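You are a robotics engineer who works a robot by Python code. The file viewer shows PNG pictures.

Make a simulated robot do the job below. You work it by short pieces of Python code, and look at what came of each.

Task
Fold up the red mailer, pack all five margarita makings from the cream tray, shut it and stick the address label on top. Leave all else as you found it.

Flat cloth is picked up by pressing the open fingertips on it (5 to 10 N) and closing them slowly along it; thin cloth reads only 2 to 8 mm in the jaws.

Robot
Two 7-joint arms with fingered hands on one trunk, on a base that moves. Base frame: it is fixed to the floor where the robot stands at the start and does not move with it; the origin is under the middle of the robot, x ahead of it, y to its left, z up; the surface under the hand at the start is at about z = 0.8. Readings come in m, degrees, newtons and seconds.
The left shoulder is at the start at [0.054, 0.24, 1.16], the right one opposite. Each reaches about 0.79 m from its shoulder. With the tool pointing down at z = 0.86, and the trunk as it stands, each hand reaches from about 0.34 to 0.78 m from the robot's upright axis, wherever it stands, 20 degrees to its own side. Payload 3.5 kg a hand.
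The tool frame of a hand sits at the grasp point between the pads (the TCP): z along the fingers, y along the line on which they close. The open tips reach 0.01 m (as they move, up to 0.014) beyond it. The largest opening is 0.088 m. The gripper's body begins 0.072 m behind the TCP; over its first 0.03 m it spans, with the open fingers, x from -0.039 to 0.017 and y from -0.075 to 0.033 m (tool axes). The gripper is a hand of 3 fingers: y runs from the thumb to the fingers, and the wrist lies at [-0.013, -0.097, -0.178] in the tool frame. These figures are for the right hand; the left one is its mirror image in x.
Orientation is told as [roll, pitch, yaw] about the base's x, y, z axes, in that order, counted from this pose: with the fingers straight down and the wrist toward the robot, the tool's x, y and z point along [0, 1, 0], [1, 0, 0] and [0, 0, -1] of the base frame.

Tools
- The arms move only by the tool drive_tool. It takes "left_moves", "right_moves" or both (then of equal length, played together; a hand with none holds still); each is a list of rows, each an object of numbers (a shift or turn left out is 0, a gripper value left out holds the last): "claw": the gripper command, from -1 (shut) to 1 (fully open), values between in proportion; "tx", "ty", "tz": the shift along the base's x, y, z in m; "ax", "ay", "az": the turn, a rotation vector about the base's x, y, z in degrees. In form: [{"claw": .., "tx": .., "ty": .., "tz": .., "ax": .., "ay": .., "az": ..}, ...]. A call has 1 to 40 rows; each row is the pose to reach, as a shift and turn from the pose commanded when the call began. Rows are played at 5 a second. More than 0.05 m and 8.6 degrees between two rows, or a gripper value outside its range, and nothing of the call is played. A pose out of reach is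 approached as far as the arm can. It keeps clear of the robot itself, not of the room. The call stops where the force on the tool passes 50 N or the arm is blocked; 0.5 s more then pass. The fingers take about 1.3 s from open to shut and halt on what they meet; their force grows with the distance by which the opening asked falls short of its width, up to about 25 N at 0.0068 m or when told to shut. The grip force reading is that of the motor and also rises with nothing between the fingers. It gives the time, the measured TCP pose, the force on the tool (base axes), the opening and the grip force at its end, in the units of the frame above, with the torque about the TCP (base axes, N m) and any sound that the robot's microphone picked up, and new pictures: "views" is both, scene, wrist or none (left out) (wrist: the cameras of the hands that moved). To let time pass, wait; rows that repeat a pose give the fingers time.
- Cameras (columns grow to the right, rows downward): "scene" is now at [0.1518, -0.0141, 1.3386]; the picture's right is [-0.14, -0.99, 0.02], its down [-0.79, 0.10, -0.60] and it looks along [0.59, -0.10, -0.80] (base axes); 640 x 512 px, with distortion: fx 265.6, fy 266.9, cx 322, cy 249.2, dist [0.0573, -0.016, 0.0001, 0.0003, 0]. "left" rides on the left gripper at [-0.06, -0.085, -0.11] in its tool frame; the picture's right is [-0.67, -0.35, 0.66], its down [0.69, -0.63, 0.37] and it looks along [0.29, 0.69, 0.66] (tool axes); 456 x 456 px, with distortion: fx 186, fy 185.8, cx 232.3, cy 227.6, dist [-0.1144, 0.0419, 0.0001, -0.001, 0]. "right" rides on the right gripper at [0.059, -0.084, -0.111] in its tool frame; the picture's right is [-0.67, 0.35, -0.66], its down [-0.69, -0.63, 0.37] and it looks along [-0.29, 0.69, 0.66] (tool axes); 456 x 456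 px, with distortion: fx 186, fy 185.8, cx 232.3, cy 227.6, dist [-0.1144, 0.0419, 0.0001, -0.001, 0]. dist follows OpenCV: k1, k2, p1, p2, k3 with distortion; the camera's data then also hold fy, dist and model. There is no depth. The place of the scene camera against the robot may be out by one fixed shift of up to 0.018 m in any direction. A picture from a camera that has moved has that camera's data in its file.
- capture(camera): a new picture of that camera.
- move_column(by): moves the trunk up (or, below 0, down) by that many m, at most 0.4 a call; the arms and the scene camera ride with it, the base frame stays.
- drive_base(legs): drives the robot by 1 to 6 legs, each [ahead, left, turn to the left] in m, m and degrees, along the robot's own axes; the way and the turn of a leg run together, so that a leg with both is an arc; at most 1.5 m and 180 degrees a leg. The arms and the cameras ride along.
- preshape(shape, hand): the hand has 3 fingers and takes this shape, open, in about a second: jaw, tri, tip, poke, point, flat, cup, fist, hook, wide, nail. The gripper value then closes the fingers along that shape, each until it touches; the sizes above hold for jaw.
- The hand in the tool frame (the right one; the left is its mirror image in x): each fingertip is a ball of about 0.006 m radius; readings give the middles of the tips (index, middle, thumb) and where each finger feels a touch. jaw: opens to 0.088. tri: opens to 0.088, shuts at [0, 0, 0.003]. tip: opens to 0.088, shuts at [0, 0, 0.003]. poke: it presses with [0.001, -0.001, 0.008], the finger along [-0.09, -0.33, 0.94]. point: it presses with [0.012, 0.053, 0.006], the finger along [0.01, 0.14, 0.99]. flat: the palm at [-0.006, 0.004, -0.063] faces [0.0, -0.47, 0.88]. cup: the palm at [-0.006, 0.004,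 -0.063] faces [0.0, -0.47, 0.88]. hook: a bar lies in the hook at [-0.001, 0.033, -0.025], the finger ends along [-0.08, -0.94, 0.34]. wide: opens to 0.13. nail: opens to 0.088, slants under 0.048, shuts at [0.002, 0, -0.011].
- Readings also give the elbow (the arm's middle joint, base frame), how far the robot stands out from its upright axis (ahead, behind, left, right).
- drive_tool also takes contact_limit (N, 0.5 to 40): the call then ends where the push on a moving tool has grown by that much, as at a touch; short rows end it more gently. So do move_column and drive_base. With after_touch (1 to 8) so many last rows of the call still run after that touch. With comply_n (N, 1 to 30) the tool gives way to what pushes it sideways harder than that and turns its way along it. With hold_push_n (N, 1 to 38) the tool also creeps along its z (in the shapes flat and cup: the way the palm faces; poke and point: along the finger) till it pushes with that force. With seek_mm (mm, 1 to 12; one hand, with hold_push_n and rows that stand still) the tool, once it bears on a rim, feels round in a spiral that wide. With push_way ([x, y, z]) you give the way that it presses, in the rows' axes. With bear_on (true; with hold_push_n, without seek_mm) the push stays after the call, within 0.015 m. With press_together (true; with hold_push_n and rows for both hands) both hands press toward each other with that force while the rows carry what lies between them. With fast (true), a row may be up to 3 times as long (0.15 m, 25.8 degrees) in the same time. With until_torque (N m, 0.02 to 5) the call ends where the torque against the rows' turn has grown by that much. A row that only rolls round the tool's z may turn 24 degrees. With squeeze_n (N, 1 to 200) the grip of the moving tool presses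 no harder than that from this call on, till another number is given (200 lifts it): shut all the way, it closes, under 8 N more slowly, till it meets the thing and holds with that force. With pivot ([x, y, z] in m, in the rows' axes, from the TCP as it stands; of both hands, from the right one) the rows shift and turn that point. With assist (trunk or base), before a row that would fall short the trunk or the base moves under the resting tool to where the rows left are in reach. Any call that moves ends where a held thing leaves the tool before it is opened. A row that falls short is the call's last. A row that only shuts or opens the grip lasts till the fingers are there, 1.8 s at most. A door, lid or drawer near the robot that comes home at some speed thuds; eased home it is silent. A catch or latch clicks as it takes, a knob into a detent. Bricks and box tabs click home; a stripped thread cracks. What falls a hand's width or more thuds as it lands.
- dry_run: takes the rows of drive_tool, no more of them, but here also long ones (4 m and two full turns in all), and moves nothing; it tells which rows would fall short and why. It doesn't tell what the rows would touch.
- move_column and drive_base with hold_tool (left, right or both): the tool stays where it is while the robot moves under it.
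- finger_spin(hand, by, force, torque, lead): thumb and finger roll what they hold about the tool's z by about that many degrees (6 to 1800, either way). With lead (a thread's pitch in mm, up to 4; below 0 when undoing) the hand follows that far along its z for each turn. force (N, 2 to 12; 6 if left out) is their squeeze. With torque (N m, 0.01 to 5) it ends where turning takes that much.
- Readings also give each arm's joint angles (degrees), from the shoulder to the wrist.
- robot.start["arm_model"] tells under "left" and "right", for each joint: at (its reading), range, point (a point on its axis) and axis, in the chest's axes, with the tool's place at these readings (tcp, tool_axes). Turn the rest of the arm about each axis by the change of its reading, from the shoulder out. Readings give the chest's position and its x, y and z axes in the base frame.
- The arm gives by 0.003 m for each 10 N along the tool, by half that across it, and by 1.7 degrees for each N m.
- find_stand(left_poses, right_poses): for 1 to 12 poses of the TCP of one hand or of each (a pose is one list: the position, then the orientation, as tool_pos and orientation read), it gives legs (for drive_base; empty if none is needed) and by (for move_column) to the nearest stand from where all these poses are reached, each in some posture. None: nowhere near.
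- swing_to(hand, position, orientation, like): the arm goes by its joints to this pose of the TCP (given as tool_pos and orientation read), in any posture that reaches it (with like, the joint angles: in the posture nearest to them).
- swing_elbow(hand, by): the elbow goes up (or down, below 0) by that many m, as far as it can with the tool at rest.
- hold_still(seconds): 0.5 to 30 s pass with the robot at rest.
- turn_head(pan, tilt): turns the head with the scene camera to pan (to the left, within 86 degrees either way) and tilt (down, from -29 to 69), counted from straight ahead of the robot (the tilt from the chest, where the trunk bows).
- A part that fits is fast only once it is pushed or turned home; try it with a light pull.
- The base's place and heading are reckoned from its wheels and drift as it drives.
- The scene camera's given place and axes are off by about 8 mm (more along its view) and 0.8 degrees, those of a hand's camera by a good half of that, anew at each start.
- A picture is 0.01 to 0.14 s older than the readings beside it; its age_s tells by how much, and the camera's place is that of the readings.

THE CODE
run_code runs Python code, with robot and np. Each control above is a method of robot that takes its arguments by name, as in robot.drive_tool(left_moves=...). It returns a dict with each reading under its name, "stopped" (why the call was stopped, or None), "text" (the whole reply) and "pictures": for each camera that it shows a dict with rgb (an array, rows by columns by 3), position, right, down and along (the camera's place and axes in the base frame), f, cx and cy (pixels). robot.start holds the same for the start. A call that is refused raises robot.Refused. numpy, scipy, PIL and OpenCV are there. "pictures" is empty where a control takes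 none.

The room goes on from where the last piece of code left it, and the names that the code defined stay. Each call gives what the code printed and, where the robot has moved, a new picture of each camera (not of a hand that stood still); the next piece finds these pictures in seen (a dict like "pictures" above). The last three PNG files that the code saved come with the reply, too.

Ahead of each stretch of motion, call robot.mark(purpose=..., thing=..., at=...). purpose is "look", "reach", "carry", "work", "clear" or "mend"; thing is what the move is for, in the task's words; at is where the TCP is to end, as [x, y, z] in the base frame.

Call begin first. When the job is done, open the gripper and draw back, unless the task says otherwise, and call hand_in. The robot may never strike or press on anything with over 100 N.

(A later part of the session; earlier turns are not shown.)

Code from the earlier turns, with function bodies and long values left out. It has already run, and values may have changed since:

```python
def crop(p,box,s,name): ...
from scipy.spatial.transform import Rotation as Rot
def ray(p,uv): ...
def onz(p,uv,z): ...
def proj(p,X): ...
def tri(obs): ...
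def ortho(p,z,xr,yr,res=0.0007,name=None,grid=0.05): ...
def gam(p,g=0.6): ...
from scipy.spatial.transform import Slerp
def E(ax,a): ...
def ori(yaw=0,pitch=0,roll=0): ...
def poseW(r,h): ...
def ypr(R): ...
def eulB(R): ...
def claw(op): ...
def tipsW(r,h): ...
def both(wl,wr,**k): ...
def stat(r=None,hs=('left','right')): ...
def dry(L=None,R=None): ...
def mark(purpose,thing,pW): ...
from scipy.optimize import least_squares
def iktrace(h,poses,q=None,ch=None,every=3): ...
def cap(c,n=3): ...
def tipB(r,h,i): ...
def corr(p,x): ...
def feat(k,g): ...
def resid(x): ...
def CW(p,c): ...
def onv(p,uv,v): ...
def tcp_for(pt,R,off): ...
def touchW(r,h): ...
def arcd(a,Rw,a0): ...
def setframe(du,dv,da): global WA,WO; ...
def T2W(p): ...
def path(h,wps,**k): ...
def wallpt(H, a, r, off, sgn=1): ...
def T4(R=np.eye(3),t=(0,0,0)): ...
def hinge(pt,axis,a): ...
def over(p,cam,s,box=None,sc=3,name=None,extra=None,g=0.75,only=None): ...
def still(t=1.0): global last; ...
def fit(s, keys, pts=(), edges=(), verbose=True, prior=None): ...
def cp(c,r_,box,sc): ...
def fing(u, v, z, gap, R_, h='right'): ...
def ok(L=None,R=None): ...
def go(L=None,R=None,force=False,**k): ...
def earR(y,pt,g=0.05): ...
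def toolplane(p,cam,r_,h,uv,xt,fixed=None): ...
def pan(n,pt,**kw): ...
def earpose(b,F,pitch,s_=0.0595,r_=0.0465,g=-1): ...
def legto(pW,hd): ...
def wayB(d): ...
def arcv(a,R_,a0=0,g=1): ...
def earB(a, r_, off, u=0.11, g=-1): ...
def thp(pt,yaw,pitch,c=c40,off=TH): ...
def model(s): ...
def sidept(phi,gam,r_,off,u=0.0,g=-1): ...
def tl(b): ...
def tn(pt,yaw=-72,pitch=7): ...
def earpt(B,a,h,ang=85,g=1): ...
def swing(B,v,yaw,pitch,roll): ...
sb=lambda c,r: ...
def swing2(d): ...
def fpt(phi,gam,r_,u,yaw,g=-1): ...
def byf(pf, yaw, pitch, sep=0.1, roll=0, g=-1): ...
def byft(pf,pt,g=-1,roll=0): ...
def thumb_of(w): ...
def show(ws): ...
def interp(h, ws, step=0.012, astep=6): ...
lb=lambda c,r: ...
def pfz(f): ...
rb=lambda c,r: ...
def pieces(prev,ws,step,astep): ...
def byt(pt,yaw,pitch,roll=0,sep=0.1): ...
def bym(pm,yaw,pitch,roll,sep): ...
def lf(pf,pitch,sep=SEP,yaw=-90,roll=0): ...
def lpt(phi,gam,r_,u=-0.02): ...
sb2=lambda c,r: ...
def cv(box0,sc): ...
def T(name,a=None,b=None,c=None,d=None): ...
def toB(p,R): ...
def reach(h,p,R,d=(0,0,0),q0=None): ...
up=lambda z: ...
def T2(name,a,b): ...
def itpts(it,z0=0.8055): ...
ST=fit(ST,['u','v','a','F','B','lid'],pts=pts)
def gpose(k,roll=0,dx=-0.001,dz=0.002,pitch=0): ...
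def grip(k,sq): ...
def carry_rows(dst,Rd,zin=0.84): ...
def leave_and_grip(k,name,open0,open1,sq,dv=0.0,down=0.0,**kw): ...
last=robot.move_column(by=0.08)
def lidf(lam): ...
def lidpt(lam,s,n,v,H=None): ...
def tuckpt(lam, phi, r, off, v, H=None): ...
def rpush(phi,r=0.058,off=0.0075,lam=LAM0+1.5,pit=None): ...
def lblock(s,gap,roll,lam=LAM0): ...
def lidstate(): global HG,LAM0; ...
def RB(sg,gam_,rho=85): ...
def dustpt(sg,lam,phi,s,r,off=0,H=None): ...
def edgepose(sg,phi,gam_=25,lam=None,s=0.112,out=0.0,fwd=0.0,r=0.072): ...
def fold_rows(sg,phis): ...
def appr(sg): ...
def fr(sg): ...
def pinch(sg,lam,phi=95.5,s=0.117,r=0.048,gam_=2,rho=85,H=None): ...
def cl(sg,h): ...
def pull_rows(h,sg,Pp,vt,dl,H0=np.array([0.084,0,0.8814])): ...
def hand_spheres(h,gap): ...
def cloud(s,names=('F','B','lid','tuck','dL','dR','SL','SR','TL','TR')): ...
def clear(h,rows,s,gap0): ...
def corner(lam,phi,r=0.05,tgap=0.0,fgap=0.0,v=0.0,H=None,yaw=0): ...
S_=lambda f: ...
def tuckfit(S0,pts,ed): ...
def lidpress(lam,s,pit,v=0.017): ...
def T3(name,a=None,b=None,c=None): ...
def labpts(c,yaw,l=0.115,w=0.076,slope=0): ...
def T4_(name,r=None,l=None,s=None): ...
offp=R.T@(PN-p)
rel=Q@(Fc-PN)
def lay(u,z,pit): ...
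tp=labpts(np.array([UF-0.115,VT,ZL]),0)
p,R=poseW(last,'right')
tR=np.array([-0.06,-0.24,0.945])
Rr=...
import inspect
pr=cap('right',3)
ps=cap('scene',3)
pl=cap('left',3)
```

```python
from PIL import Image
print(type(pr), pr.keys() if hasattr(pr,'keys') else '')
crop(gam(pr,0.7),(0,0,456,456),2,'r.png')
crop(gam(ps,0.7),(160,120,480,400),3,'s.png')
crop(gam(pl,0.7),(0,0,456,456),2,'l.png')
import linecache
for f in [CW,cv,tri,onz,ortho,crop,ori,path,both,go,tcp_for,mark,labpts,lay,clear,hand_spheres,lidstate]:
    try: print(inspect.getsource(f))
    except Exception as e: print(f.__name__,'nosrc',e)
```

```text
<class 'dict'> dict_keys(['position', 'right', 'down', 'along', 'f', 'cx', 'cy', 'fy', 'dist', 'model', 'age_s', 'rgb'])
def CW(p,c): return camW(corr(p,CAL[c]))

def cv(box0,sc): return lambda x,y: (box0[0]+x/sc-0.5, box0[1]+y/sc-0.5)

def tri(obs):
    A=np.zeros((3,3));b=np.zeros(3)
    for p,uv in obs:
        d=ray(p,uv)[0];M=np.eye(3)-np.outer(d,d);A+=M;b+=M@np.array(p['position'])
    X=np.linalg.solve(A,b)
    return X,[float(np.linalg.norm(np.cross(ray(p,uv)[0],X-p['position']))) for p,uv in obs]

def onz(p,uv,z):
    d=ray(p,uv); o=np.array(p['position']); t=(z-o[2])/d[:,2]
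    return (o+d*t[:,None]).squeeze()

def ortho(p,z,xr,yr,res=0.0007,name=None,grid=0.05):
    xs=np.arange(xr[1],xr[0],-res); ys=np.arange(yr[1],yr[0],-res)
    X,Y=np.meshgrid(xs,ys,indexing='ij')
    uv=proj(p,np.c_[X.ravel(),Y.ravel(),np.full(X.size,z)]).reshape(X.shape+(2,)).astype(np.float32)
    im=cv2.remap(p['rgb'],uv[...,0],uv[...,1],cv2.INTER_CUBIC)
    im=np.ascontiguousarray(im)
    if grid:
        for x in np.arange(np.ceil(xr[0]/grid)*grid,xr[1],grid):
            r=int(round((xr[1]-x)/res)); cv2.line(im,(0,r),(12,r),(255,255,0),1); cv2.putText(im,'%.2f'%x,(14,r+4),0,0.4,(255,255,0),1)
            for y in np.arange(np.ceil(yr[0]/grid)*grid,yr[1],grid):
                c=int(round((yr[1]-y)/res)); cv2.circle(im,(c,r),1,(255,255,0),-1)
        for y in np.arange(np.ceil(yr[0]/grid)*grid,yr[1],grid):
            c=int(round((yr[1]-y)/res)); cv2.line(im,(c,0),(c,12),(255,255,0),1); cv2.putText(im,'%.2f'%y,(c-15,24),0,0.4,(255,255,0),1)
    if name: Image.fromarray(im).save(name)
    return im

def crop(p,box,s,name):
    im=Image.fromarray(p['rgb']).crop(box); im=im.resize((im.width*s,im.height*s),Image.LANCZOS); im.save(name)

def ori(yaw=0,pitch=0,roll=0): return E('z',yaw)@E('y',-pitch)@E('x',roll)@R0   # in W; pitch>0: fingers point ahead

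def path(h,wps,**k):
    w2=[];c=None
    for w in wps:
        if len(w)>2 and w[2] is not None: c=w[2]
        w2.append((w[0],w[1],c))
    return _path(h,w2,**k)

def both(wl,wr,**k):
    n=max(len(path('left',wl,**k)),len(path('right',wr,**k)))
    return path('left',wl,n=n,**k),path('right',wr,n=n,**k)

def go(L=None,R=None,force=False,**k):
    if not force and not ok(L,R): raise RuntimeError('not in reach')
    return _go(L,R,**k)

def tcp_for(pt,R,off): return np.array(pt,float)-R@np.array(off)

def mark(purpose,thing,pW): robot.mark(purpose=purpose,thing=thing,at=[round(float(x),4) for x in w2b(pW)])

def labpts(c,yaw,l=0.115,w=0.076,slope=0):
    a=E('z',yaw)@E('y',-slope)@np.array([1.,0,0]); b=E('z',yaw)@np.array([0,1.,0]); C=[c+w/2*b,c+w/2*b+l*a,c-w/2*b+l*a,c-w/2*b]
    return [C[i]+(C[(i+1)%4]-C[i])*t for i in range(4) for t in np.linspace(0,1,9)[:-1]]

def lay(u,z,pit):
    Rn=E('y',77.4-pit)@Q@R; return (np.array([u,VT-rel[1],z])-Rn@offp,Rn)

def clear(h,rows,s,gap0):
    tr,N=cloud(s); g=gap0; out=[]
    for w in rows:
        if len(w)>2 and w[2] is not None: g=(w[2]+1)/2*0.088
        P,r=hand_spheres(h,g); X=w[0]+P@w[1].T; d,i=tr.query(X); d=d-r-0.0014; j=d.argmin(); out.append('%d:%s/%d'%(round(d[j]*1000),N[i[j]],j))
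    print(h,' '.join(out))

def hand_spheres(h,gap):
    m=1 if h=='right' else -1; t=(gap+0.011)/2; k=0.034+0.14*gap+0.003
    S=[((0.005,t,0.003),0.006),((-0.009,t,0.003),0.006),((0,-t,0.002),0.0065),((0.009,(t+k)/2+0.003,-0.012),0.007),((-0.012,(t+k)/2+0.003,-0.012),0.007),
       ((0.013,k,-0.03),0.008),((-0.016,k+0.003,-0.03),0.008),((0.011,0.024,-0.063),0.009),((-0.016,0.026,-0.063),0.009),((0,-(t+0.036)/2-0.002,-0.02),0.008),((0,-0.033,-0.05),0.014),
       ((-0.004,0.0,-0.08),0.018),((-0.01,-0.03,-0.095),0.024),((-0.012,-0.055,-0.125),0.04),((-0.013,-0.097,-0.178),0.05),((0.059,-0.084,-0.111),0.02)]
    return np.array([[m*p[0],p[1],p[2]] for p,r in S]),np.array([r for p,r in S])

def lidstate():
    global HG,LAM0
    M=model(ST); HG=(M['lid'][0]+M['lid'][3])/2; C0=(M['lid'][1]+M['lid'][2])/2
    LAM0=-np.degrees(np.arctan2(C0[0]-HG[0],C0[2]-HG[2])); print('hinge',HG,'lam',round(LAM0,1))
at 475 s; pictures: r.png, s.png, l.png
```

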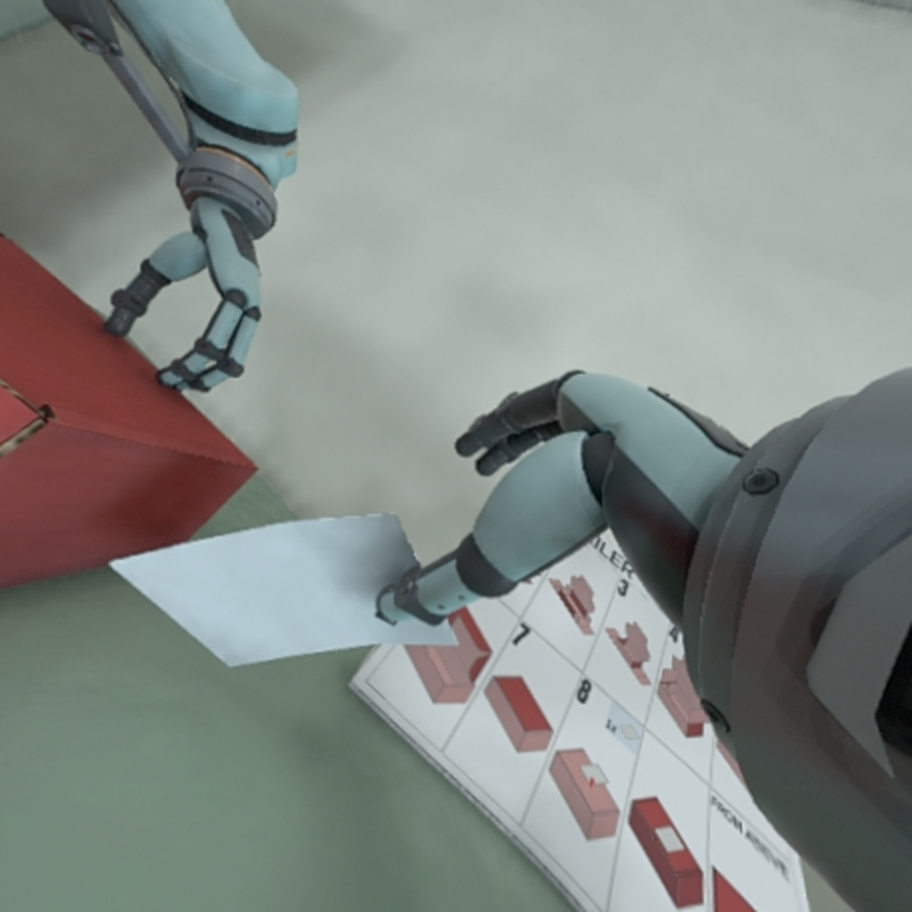

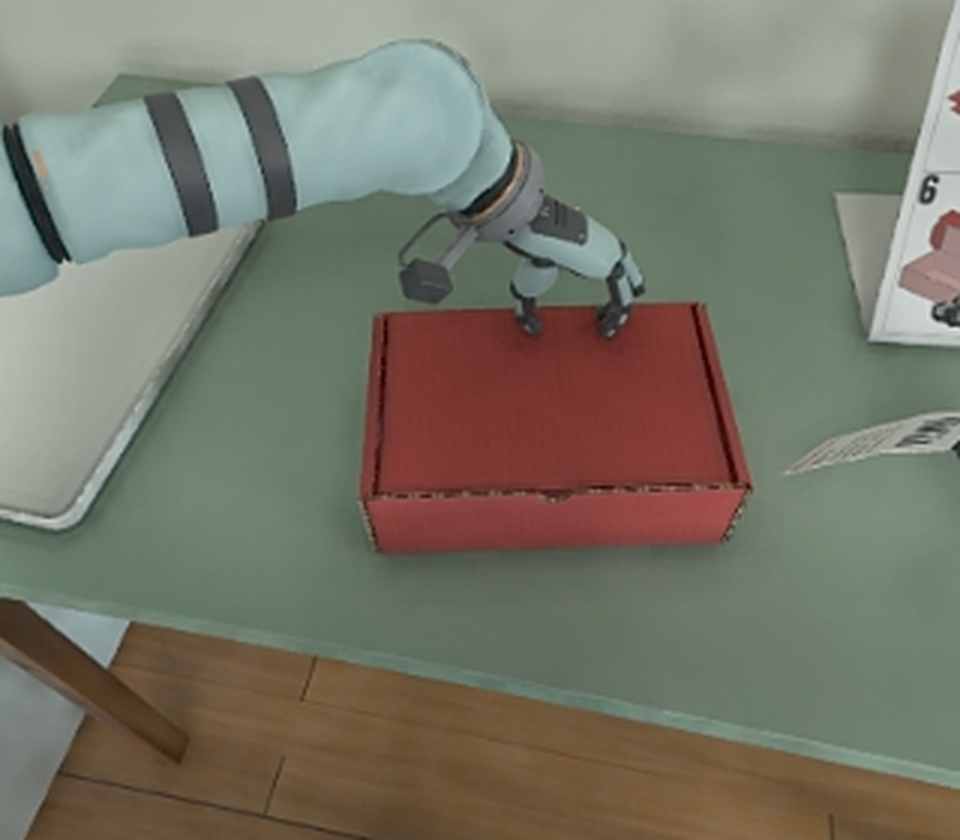

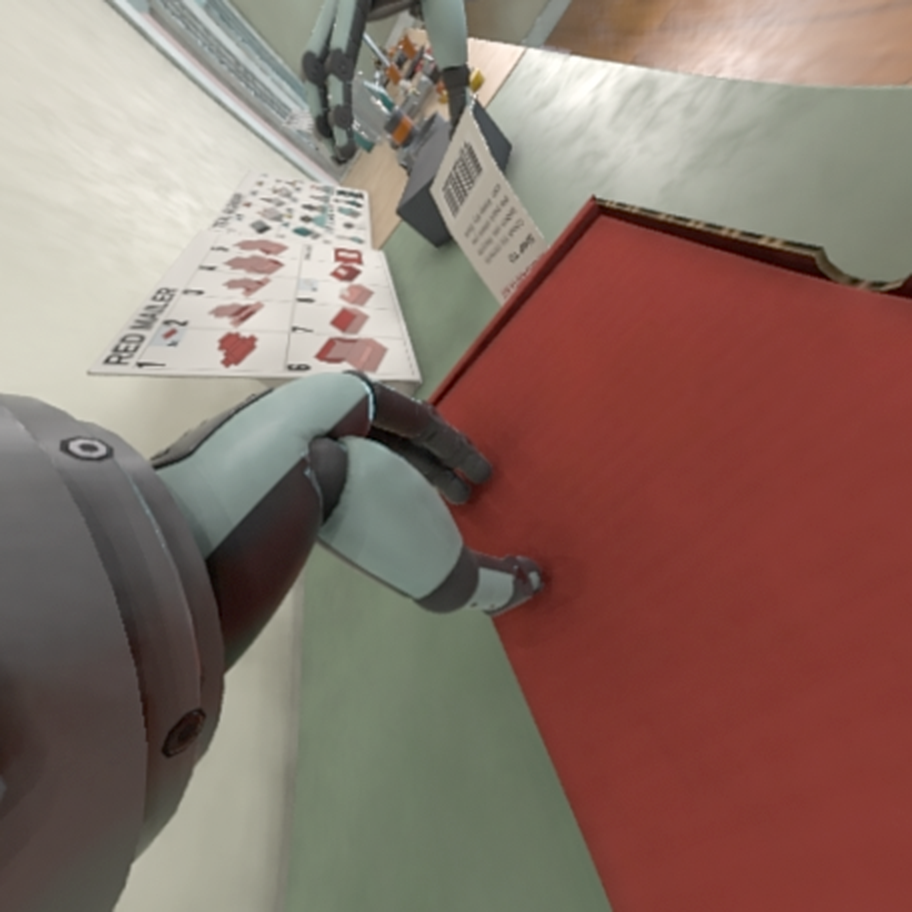

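```python
crop(gam(pr,0.8),(40,230,260,350),4,'r.png')
crop(gam(ps,0.8),(400,220,560,330),6,'s.png')
crop(gam(pl,0.8),(190,20,310,170),6,'l.png')
```

```text
at 475 s; pictures: r.png, s.png, l.png
```

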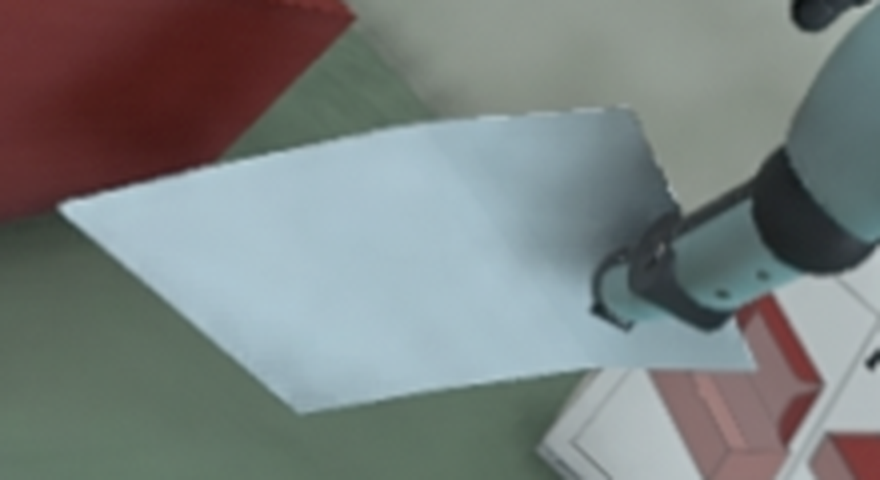

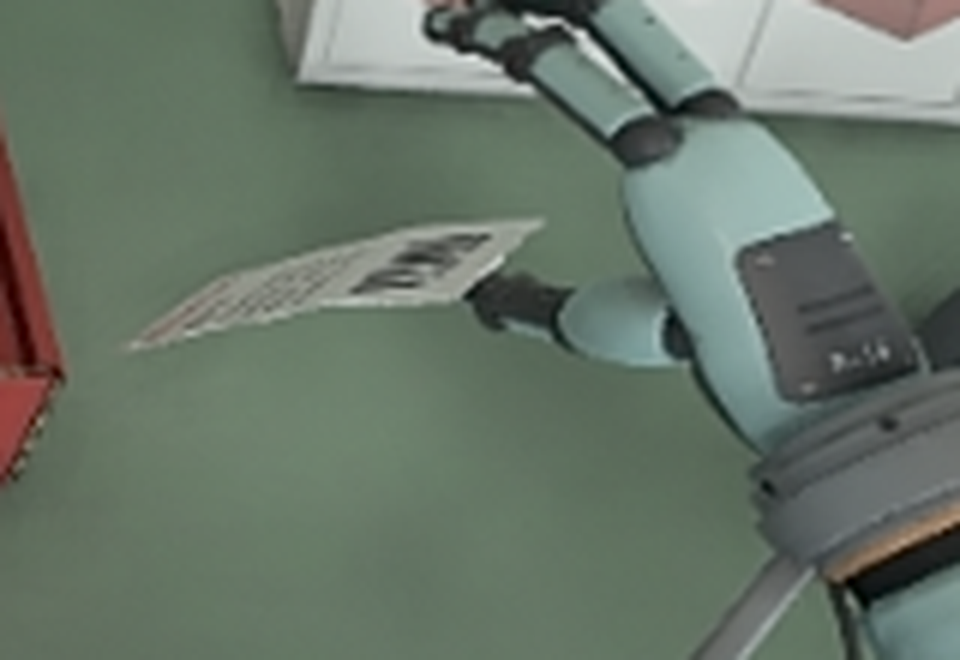

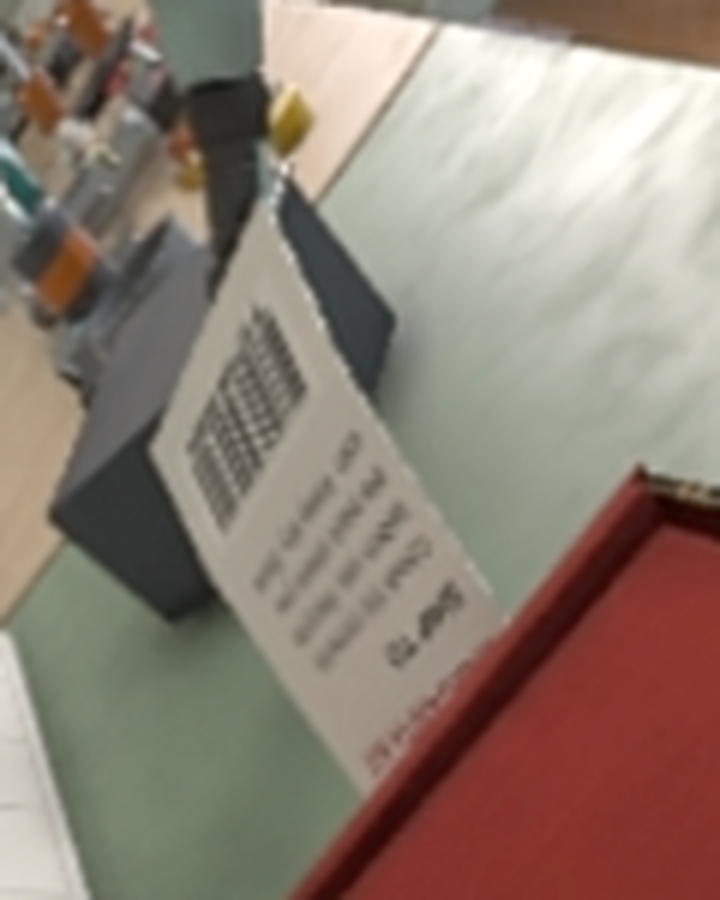

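```python
cr=cv((40,230),4); cs=cv((400,220),6); cl=cv((190,20),6)
Rr,Ss,Ll=CW(pr,'right'),CW(ps,'scene'),CW(pl,'left')
print('cams',np.round(Rr['position'],3),np.round(Ss['position'],3),np.round(Ll['position'],3))
Rp={'A':cr(58,207),'B':cr(300,413),'C':cr(627,106),'D':cr(757,369)}
Sp={'tn':cs(128,349),'tf':cs(228,274),'bf':cs(543,219),'bn':cs(445,303)}
Lp={'bn':cl(277,190),'bf':cl(153,450)}
for k in Rp:
    for j in Sp:
        X,e=tri([(Rr,Rp[k]),(Ss,Sp[j])]); 
        if max(e)<0.008: print(k,j,X.round(4),np.round(e,4))
for j in Lp:
    X,e=tri([(Ll,Lp[j]),(Ss,Sp[j])]); print('L',j,X.round(4),np.round(e,4))
    for k in Rp:
        X,e=tri([(Rr,Rp[k]),(Ll,Lp[j]),(Ss,Sp[j])]); 
        if max(e)<0.008: print(' 3',k,j,X.round(4),np.round(e,4))
print(tipsW(last,'right'))
```

```text
cams [-0.217 -0.225  0.938] [-0.348  0.047  1.335] [-0.018  0.063  1.   ]
A tn [-0.0687 -0.161   0.8486] [0.0019 0.0019]
B tf [-0.0229 -0.2169  0.8226] [0.0023 0.0023]
C bn [-0.1025 -0.2228  0.9313] [0.0013 0.0013]
D bf [-0.0581 -0.2803  0.9067] [0.0007 0.0007]
L bn [-0.1047 -0.2196  0.9329] [0.0007 0.0007]
 3 C bn [-0.1046 -0.2222  0.932 ] [0.0017 0.0014 0.0018]
L bf [-0.0595 -0.278   0.9087] [0.0001 0.0001]
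 3 D bf [-0.0593 -0.2797  0.9077] [0.0008 0.0007 0.001 ]
[[-0.0381 -0.2272  0.9771]
 [-0.0339 -0.2415  0.9782]
 [-0.0845 -0.2462  0.907 ]]
at 475 s; pictures: none, as the robot has not moved
```

```python
import os,glob
print(os.getcwd(),[(f,round(os.path.getmtime(f)-os.path.getmtime('l.png'))) for f in sorted(glob.glob('*.png'),key=os.path.getmtime)])
crop(gam(ps,0.7),(265,205,425,315),6,'s.png')
crop(gam(pr,0.7),(0,100,150,310),4,'r.png')
crop(gam(pl,0.7),(190,80,456,456),2,'l.png')
```

```text
/workdir/runs/start0 [('d.png', -2921), ('a.png', -71), ('b.png', -70), ('c.png', -70), ('r.png', -1), ('s.png', 0), ('l.png', 0)]
at 475 s; pictures: s.png, r.png, l.png
```

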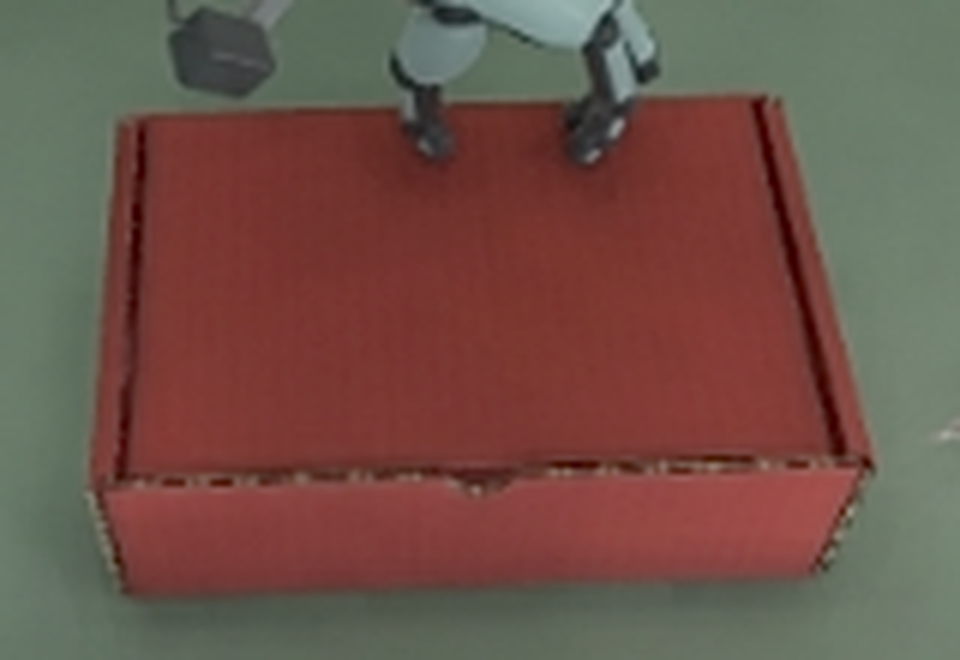

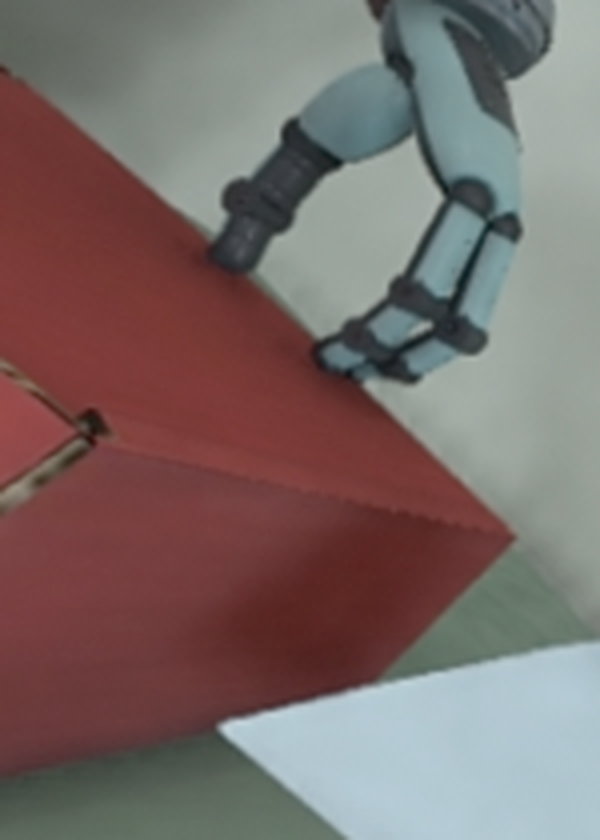

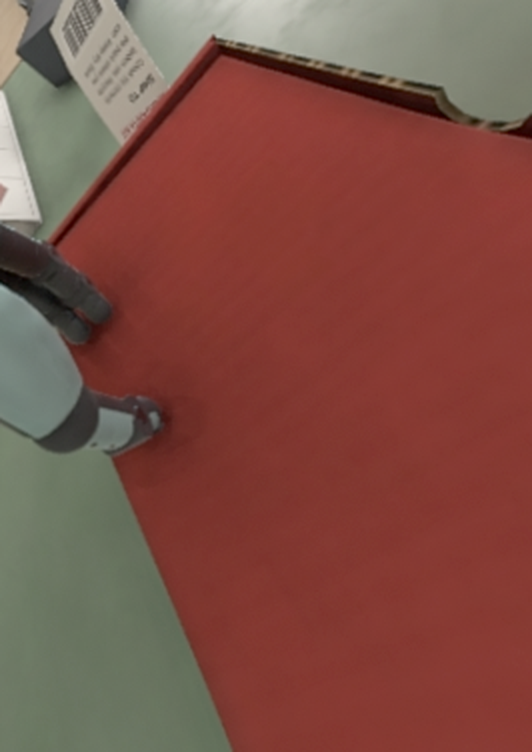

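```python
cs=cv((265,205),6); cr=cv((0,100),4); cl=cv((190,80),2)
M=model(ST)
for n in ['F','lid','SR','TR','B']: print(n,M[n].round(4).tolist())
print('front top left',onz(Ss,cs(90,485),0.884).round(4),'front top right',onz(Ss,cs(875,462),0.884).round(4))
print('back left',onz(Ss,cs(118,120),0.884).round(4),'back right',onz(Ss,cs(780,97),0.884).round(4))
print('bottom L',onz(Ss,cs(125,594),0.80).round(4),'bottom R',onz(Ss,cs(822,574),0.80).round(4))
print('tri back right',tri([(Ss,cs(780,97)),(Rr,cr(516,538))]))
print('tri front right',tri([(Ss,cs(875,462)),(Rr,cr(93,430)),(Ll,cl(214,37))]))
S2=dict(ST); S2['u']=-0.016
over(ps,'scene',S2,box=(265,205,425,315),sc=6,name='s.png',only=['F','lid','TR','TL','SR','SL'])
over(pl,'left',S2,box=(190,80,456,456),sc=2,name='l.png',only=['F','lid','TR','TL','SR','SL'])
over(pr,'right',S2,box=(0,100,150,310),sc=4,name='r.png',only=['F','lid','TR','TL','SR','SL']);
```

```text
F [[-0.0789, -0.1239, 0.8015], [-0.0789, -0.1239, 0.8805], [-0.079, -0.0119, 0.8805], [-0.079, -0.0009, 0.8705], [-0.079, 0.0101, 0.8805], [-0.0791, 0.1221, 0.8805], [-0.0791, 0.1221, 0.8015]]
lid [[0.0818, -0.1137, 0.8815], [-0.0722, -0.1139, 0.8826], [-0.0724, 0.1121, 0.8826], [0.0816, 0.1123, 0.8815]]
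SR [[-0.0789, -0.1269, 0.8015], [-0.0789, -0.1269, 0.8805], [0.0791, -0.1267, 0.8805], [0.0791, -0.1267, 0.8015]]
TR [[-0.0759, -0.1269, 0.8805], [-0.0759, -0.1199, 0.8805], [0.0761, -0.1197, 0.8805], [0.0761, -0.1267, 0.8805]]
B [[0.0791, -0.1237, 0.8015], [0.0818, -0.1237, 0.8815], [0.0816, 0.1223, 0.8815], [0.0789, 0.1223, 0.8015]]
front top left [-0.0924  0.1267  0.884 ] front top right [-0.095  -0.1252  0.884 ]
back left [0.0645 0.1254 0.884 ] back right [ 0.0634 -0.1267  0.884 ]
bottom L [-0.0903  0.126   0.8   ] bottom R [-0.093  -0.1274  0.8   ]
tri back right (array([ 0.0664, -0.1278,  0.8803]), [0.00035026531577220227, 0.00035026531577224494])
tri front right (array([-0.0947, -0.1251,  0.8819]), [0.0010988067655703338, 0.0003695224120751664, 0.0007634736320227665])
at 475 s; pictures: s.png, l.png, r.png
```

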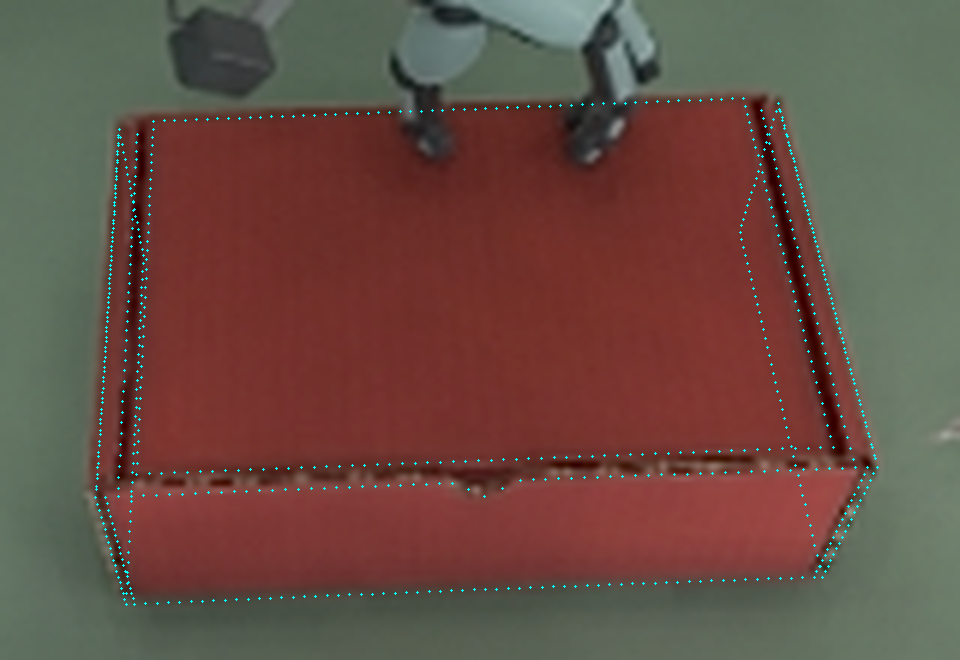

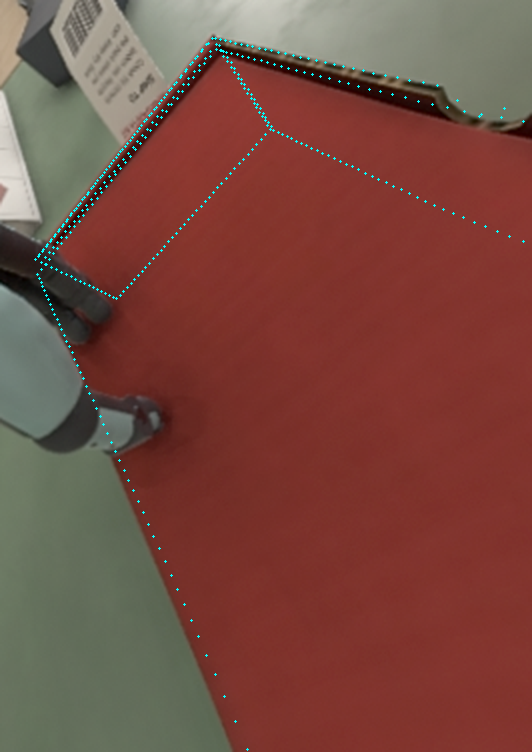

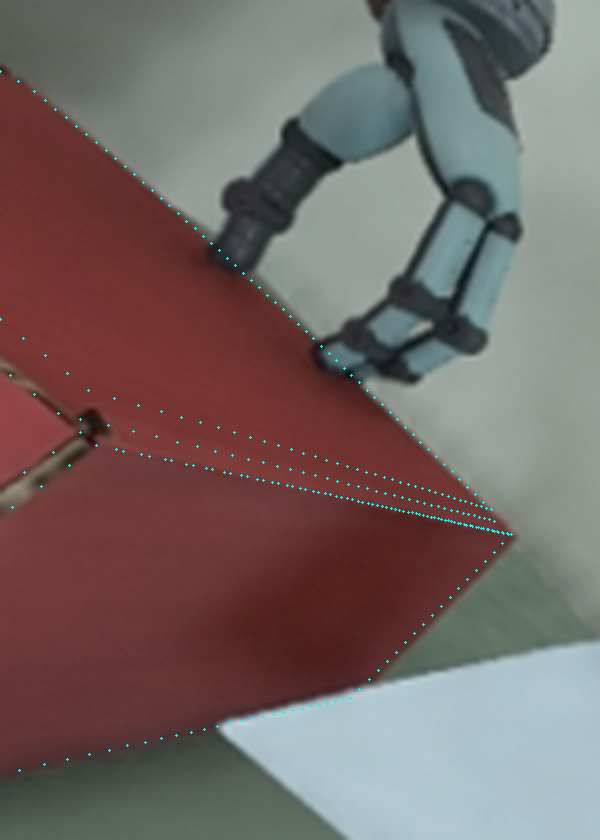

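```python
print('old aligned hand ypr',ypr(lay(0,0.9,58)[1]),'offp',offp,'rel',rel)
setframe(-0.015,-0.0005,-0.3); ST.update(u=0.0,v=0.0,a=0.0)
stat()
Rr_,Ss,Ll=CW(pr,'right'),CW(ps,'scene'),CW(pl,'left')
LW,LL=0.076,0.115
def labmodel(x):
    # x: barcode-edge centre (3), rotvec (3), two hinge angles (deg, + droops). columns of R: long, left, normal
    c=np.array(x[:3]); Rm=Rot.from_rotvec(x[3:6]).as_matrix(); out=[]; p=c.copy(); a=0
    for i in range(4):
        out.append((p+Rm[:,1]*LW/2,p-Rm[:,1]*LW/2))
        if i<3:
            if i>0: a+=x[5+i]
            p=p+Rm@E('y',a)@np.array([LL/3,0,0])
    return np.array(out),Rm
def labfit(x0,pts,edges):
    def f(x):
        P,_=labmodel(x); o=[]
        for q,i,s,uv in pts: o+=list(proj(q,P[i,s])[0]-np.array(uv))
        for q,i,s,uv in edges:
            d=ray(q,uv)[0]; nn=np.cross(P[i,s]-q['position'],P[i+1,s]-q['position']); o.append(q['f']*d@nn/np.linalg.norm(nn))
        return np.r_[o,0.01*x[6],0.01*x[7]]
    r_=least_squares(f,x0,x_scale=[.001]*3+[.02]*3+[1,1]); print('res',r_.fun.round(1)); return r_.x
cr=cv((40,230),4); cs=cv((400,220),6); cl=cv((190,20),6)
l0=np.array([0.4,0.6,-0.68]); l0/=np.linalg.norm(l0); w0=-np.array([0.59,-0.75,-0.32]); w0-=l0*(w0@l0); w0/=np.linalg.norm(w0)
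x0=np.r_[-0.067,-0.25,0.92,Rot.from_matrix(np.c_[l0,w0,np.cross(l0,w0)]).as_rotvec(),10,5]
pts=[(Rr_,3,0,cr(58,207)),(Rr_,3,1,cr(300,413)),(Rr_,0,0,cr(627,106)),(Rr_,0,1,cr(757,369)),
     (Ss,3,0,cs(128,349)),(Ss,3,1,cs(228,274)),(Ss,0,1,cs(543,219)),(Ss,0,0,cs(445,303)),(Ll,0,0,cl(277,190)),(Ll,0,1,cl(153,450))]
edges=[(Rr_,0,0,cr(500,116)),(Rr_,1,0,cr(350,135)),(Rr_,1,0,cr(280,151)),(Rr_,2,0,cr(150,183)),(Rr_,0,1,cr(650,368)),(Rr_,1,1,cr(520,380)),(Rr_,2,1,cr(380,402)),
       (Ss,0,0,cs(380,305)),(Ss,1,0,cs(270,315)),(Ss,0,1,cs(480,221)),(Ss,1,1,cs(370,235))]
XL=labfit(x0,pts,edges); P,Rm=labmodel(XL); print(P.round(4),XL[6:].round(1))
p,R=poseW(last,'right'); th=tipsW(last,'right')[2]
print('label axes in tool',(R.T@Rm).round(3)); print('edge centre in tool',(R.T@(XL[:3]-p)).round(4)); print('thumb centre in label',(Rm.T@(th-XL[:3])).round(4))
ex=[P[i,s]+(P[i+1,s]-P[i,s])*t for i in range(3) for s in range(2) for t in (0,0.5,1)]
over(pr,'right',None,box=(40,230,260,350),sc=4,name='r.png',extra=ex); over(ps,'scene',None,box=(400,220,560,330),sc=6,name='s.png',extra=ex); over(pl,'left',None,box=(190,20,310,170),sc=6,name='l.png',extra=ex);
```

```text
old aligned hand ypr [-15.4366  37.4315  10.4509] offp [-0.0007 -0.0011  0.0026] rel [ 0.0782  0.0001 -0.0545]
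frame [0.5412 0.1484 0.    ] 5.025055783238656
t 473.9 stopped: None
  left W [ 0.0578 -0.0215  0.891 ] ypr [-89.8  -0.    4.3] F [ 0.2 -0.4  8.9] gap 0.0405 grip 0.2
  right W [-0.0448 -0.2395  0.9463] ypr [15.3 55.  -0. ] F [-0.9  0.6  0.7] gap 0.0721 grip 0.0
  > left_still pressing with: 9
  > left_touch: [[-0.0074, 0.0267, 0.0085], -, [-0.0041, -0.0301, 0.0097]]
  > right_touch: [-, -, [0.0001, -0.039, 0.004]]
  > right joints allow a turn about the tool's z of: [140.0, -120.0]
res [-0.3  0.1  0.7 -0.  -0.6 -0.3  0.8  0.3 -2.3  0.8 -1.4  1.2  1.4  0.6  1.8  0.3 -1.5  1.5  0.4 -0.2 -0.4  0.3  0.3  0.2 -0.5 -0.8 -0.5  0.   0.3  0.6  0.8
  0.1  0. ]
[[[-0.0879 -0.2235  0.9319]
  [-0.0439 -0.2805  0.9077]]

 [[-0.0713 -0.1999  0.9066]
  [-0.0273 -0.257   0.8824]]

 [[-0.0609 -0.179   0.8763]
  [-0.0169 -0.236   0.852 ]]

 [[-0.0511 -0.1583  0.8455]
  [-0.0071 -0.2154  0.8213]]] [12.5  1.1]
label axes in tool [[ 0.478  0.876  0.054]
 [-0.209  0.054  0.976]
 [ 0.853 -0.478  0.209]]
edge centre in tool [-0.0065 -0.0353 -0.0042]
thumb centre in label [ 0.0111  0.0017 -0.0088]
at 475 s; pictures: r.png, s.png, l.png
```

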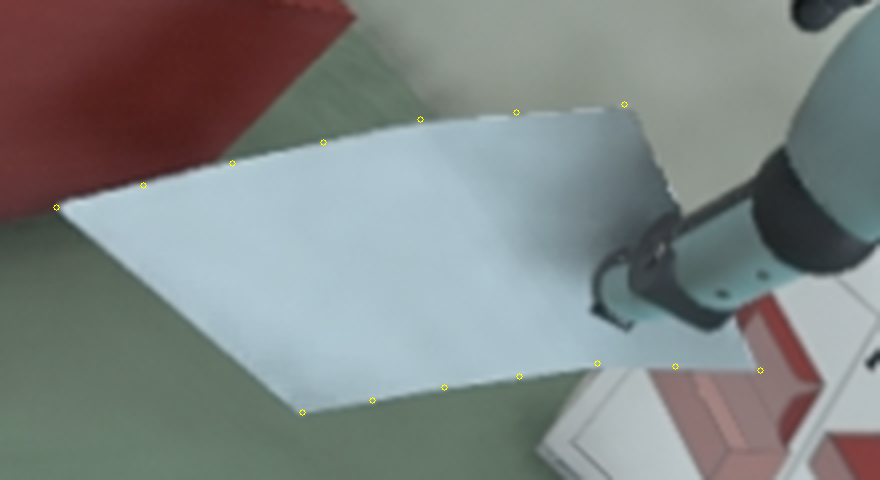

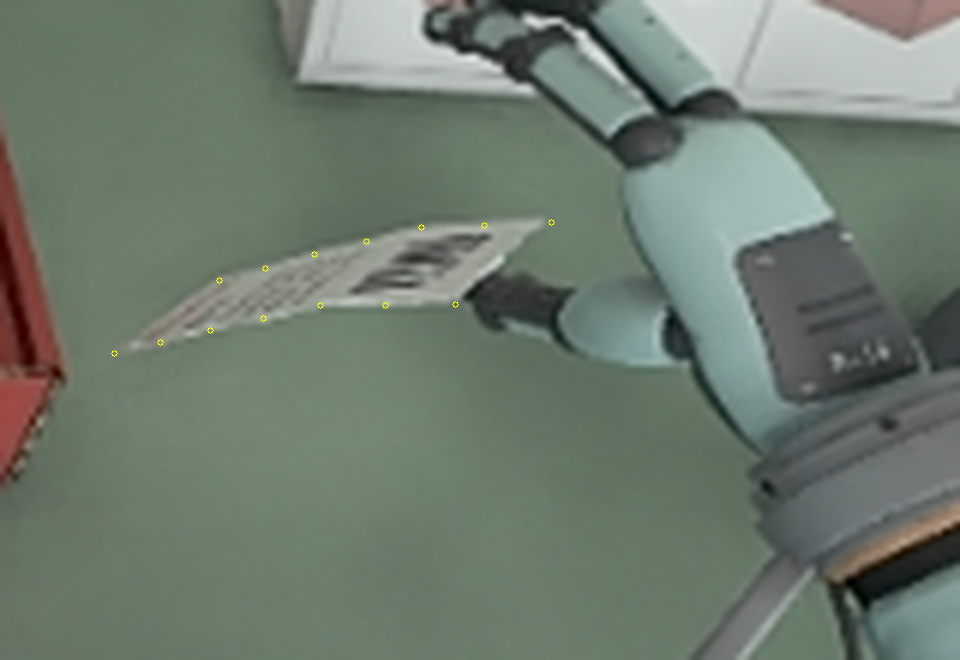

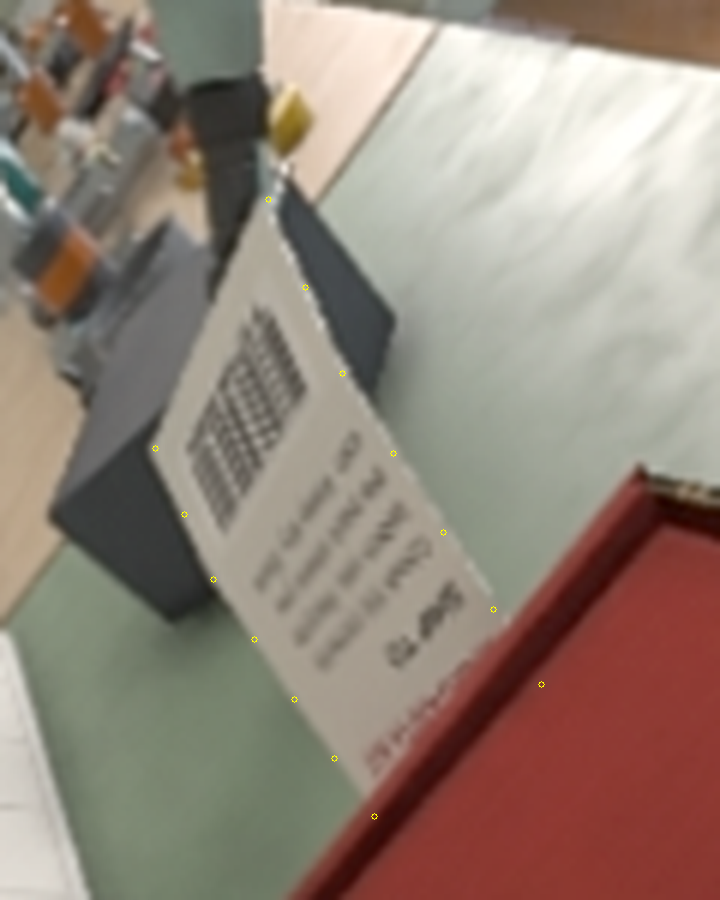

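```python
am=robot.start['arm_model']
print([ (j['range']) for j in am['right']['joints']] if 'joints' in am['right'] else am['right'])
cl=cv((190,80),2)
S3=fit(ST,['lid'],pts=[(pl,'left','lid',1,cl(225,55))],edges=[(pl,'left','lid',1,2,cl(440,117)),(pl,'left','lid',1,2,cl(525,137))])
print(model(S3)['lid'].round(4))
p,R=poseW(last,'right'); RLT=R.T@Rm; ELT=R.T@(XL[:3]-p)
def handfor(h1,phi,RLT=RLT,ELT=ELT):
    # hand pose that puts the first crease's middle at h1 with the near strip sloping down by phi
    Rl=E('y',phi); Rh=Rl@RLT.T; e=np.array(h1)-Rl@np.array([LL/3,0,0]); return (e-Rh@ELT,Rh)
for phi in (20,30,40,50):
    w=handfor([-0.014,-0.018,0.884],phi); print(phi,w[0].round(4),ypr(w[1]))
```

```text
{'at': [25.61, 75.49, 1.54, 142.42, 102.12, -113.81, 93.56], 'range': [[-66.0, 170.0], [-23.0, 147.0], [-147.0, 147.0], [2.0, 144.0], [-164.0, 164.0], [-164.0, 164.0], [-172.0, 172.0]], 'point': [[0.0375, -0.1735, 0.0009], [0.0461, -0.2403, 0.0028], [0.0667, -0.3263, -0.0154], [0.1404, -0.5237, -0.0451], [0.198, -0.462, 0.0004], [0.2685, -0.3009, 0.0834], [0.3069, -0.3009, 0.044]], 'axis': [[-0.0005, -0.9555, 0.2952], [-0.9009, -0.1276, -0.4149], [0.2276, -0.9527, -0.2012], [-0.3937, -0.279, 0.8759], [0.3628, 0.8283, 0.4269], [0.9681, 0.0537, 0.2447], [0.6977, 0.0003, -0.7164]], 'slides': [False, False, False, False, False, False, False], 'tcp': [0.387, -0.2882, -0.0808], 'tool_axes': [[0.0, 1.0, 0.0004], [0.992, 0.0, 0.1261], [0.1261, 0.0004, -0.992]]}
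{'lid': 93.0512} res [-2.2  0.8 -0.5 -0.2]
[[ 0.0817 -0.113   0.8815]
 [-0.0723 -0.113   0.8784]
 [-0.0723  0.113   0.8784]
 [ 0.0817  0.113   0.8815]]
20 [-0.0385 -0.0124  0.9309] [ 21.5461  81.5131 -49.9617]
30 [-0.03   -0.0124  0.9344] [ 10.0144  71.8395 -38.1552]
40 [-0.021  -0.0124  0.9364] [  6.6163  61.9398 -34.4746]
50 [-0.0118 -0.0124  0.9368] [  5.0495  51.9904 -32.6127]
at 475 s; pictures: none, as the robot has not moved
```

```python
ZL=0.8835
hov=handfor([0.0,-0.018,0.975],25)
lay1=handfor([-0.005,-0.018,0.925],28)
lay2=handfor([-0.014,-0.018,0.887],45)
p,R=poseW(last,'right')
rows=path('right',[(p+[0,0.02,0.075],None),hov,lay1,lay2])
print(len(rows)); iktrace('right',rows,every=2); dry(R=rows)
clear('right',rows,ST,0.072)
for yaw in (-90,-105,-120):
    w=([0.02,-0.018,0.892],ori(yaw,0,0)); print(yaw); iktrace('left',path('left',[w]),every=99)
```

```text
13
   right 0 [-0.045 -0.235  0.977] [ 47.  89. -78. 131. -46. -58. 150.] err 0.0 0.0 elbow [-0.39 -0.48  1.16]
   right 2 [-0.044 -0.205  1.022] [ 51.  87. -76. 140. -29. -68. 137.] err 0.0 0.0 elbow [-0.38 -0.48  1.16]
   right 4 [-0.036 -0.128  1.023] [  49.   57.  -73.  138.  -17. -101.  119.] err 0.0 0.0 elbow [-0.3  -0.41  1.04]
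   right 6 [-0.025 -0.045  1.024] [  49.   28.  -74.  122.  -22. -120.  111.] err 0.0 0.0 elbow [-0.25 -0.29  0.96]
   right 8 [-0.021 -0.012  1.019] [  49.   15.  -74.  106.  -29. -129.  112.] err 0.0 0.0 elbow [-0.25 -0.23  0.94]
   right 10 [-0.021 -0.012  0.952] [  44.   14.  -75.  102.  -25. -127.  112.] err 0.0 0.0 elbow [-0.27 -0.23  0.93]
   right 12 [-0.016 -0.012  0.94 ] [  44.   14.  -72.  104.  -18. -125.  106.] err 0.0 0.0 elbow [-0.27 -0.22  0.93]
every row is in reach
right fingertips at the last pose, as now bent (base frame): [[0.553, 0.143, 0.969], [0.549, 0.13, 0.974], [0.506, 0.13, 0.902]]
right 123:SR/2 138:SR/2 127:TR/2 108:SR/2 96:lid/2 94:lid/2 84:F/15 67:F/15 52:F/15 23:F/15 23:lid/2 14:lid/2 14:lid/2
-90
   left 0 [ 0.02  -0.018  0.892] [ 77.  36. -71.  84. 109. -59. -11.] err 0.0 0.0 elbow [-0.09  0.34  1.1 ]
-105
   left 0 [ 0.045 -0.02   0.891] [ 77.  33. -69.  76. 113. -62. -22.] err 0.0 0.0 elbow [-0.09  0.32  1.1 ]
   left 2 [ 0.02  -0.018  0.892] [ 76.  32. -67.  75. 122. -70. -30.] err 0.0 0.0 elbow [-0.09  0.32  1.09]
-120
   left 0 [ 0.052 -0.021  0.891] [ 77.  32. -68.  74. 113. -62. -23.] err 0.0 0.0 elbow [-0.09  0.32  1.1 ]
   left 4 [ 0.02  -0.018  0.892] [ 77.  27. -65.  65. 132. -84. -44.] err 0.0 0.0 elbow [-0.09  0.29  1.09]
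at 475 s; pictures: scene
```

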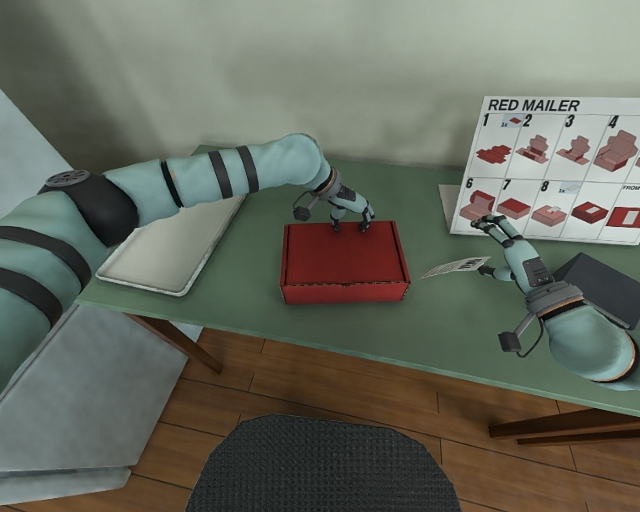

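```python
def handgap(wl,gl,wr,gr):
    Pl,rl=hand_spheres('left',gl); Pr,rr=hand_spheres('right',gr)
    A=wl[0]+Pl@wl[1].T; B=wr[0]+Pr@wr[1].T; d=np.linalg.norm(A[:,None]-B[None],axis=2)-rl[:,None]-rr[None]; i,j=np.unravel_index(d.argmin(),d.shape); return round(d.min()*1000),int(i),int(j)
E30=ELT+[0,0.021,0]
wr=handfor([-0.014,-0.018,0.885],45,ELT=E30); print(wr[0],ypr(wr[1]))
for yaw,u0 in ((-90,0.024),(-105,0.022),(-120,0.022),(-120,0.018)):
    print(yaw,u0,handgap((np.array([u0,-0.018,0.891]),ori(yaw,0,4)),0.04,wr,0.03))
clear('right',[wr],ST,0.03)
p,R=poseW(last,'right'); pL,RL=poseW(last,'left')
hov=handfor([0.0,-0.018,0.975],25,ELT=E30)
Rmid=Slerp([0,1],Rot.from_matrix([R,hov[1]]))(0.55).as_matrix()
wR=[(p+[0,0.01,0.05],Slerp([0,1],Rot.from_matrix([R,hov[1]]))(0.15).as_matrix(),claw(0.05)),(np.array([-0.035,-0.12,1.01]),Rmid,claw(0.03))]
wL=[(pL+[0,0.003,0.03],None),(np.array([0.06,0.075,0.965]),ori(-115,0,4))]
L_,R_=both(wL,wR,step=0.03)
print(len(L_)); iktrace('left',L_,every=99)
for w in R_:
    Pq=(P.reshape(-1,3)-p)@R@w[1].T+w[0]; print(Pq[6].round(3),Pq[7].round(3))
print(ok(L_,R_))
```

```text
[-0.0278 -0.0136  0.9202] [  5.7064  56.9685 -33.419 ]
-90 0.024 (18, 10, 3)
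-105 0.022 (13, 7, 1)
-120 0.022 (7, 7, 1)
-120 0.018 (5, 7, 1)
right 12:lid/2
6
   left 0 [ 0.058 -0.02   0.909] [ 79.  34. -69.  77. 110. -60. -15.] err 0.0 0.0 elbow [-0.09  0.32  1.11]
   left 5 [0.06  0.075 0.965] [ 78.  44. -60.  75. 138. -87. -42.] err 0.0 0.0 elbow [-0.09  0.37  1.13]
[-0.045 -0.157  0.87 ] [-0.003 -0.217  0.847]
[-0.035 -0.151  0.894] [ 0.004 -0.213  0.874]
[-0.022 -0.135  0.899] [ 0.012 -0.201  0.883]
[-0.007 -0.106  0.903] [ 0.022 -0.175  0.891]
[ 0.005 -0.076  0.905] [ 0.03  -0.147  0.895]
[ 0.011 -0.058  0.906] [ 0.034 -0.13   0.897]
True
at 475 s; pictures: scene
```

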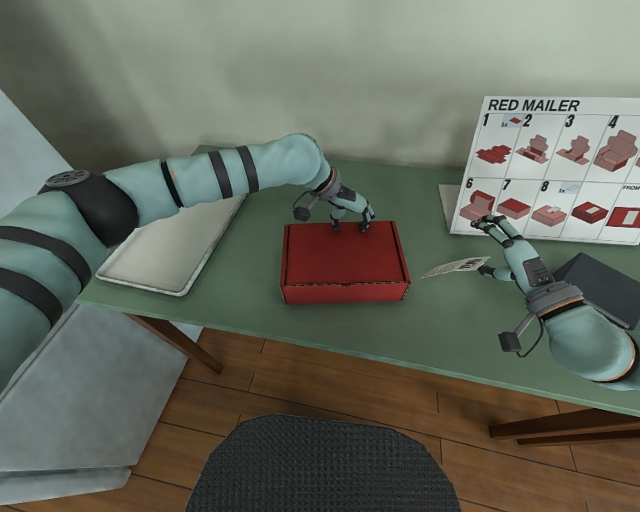

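```python
wR=[(p+[0,0.008,0.055],Slerp([0,1],Rot.from_matrix([R,hov[1]]))(0.15).as_matrix(),claw(0.05)),(np.array([-0.035,-0.12,1.015]),Rmid,claw(0.03))]
wL=[(pL+[0,0.003,0.03],None),(np.array([0.06,0.075,0.965]),ori(-110,0,4))]
L_,R_=both(wL,wR,step=0.018)
mark('mend','address label',wR[-1][0])
go(L_,R_)
pr=cap('right',3); ps=cap('scene',3); pl=cap('left',3)
p2,R2=poseW(last,'right'); ex=(P.reshape(-1,3)-p)@R@R2.T+p2+R2@np.array([0,0.021,0])
over(pr,'right',None,sc=2,name='r.png',extra=ex); over(ps,'scene',None,box=(300,170,500,320),sc=5,name='s.png',extra=ex); over(pl,'left',None,sc=2,name='l.png',extra=ex);
```

```text
t 477.6 stopped: None
  left W [0.0592 0.0789 0.9604] ypr [-110.1   -0.1    3.8] F [ 0.9 -0.3 -0.3] gap 0.0397 grip 0.1
  right W [-0.0343 -0.1196  1.013 ] ypr [  9.6  66.6 -18.4] F [ 0.3 -0.3 -0.4] gap 0.0302 grip 0.2
  > right_touch: [-, -, [0.0023, -0.015, 0.0047]]
  > left joints allow a turn about the tool's z of: [60.0, -150.0]
  > right joints allow a turn about the tool's z of: [90.0, -210.0]
at 478 s; pictures: scene, right, left, r.png, s.png, l.png
```

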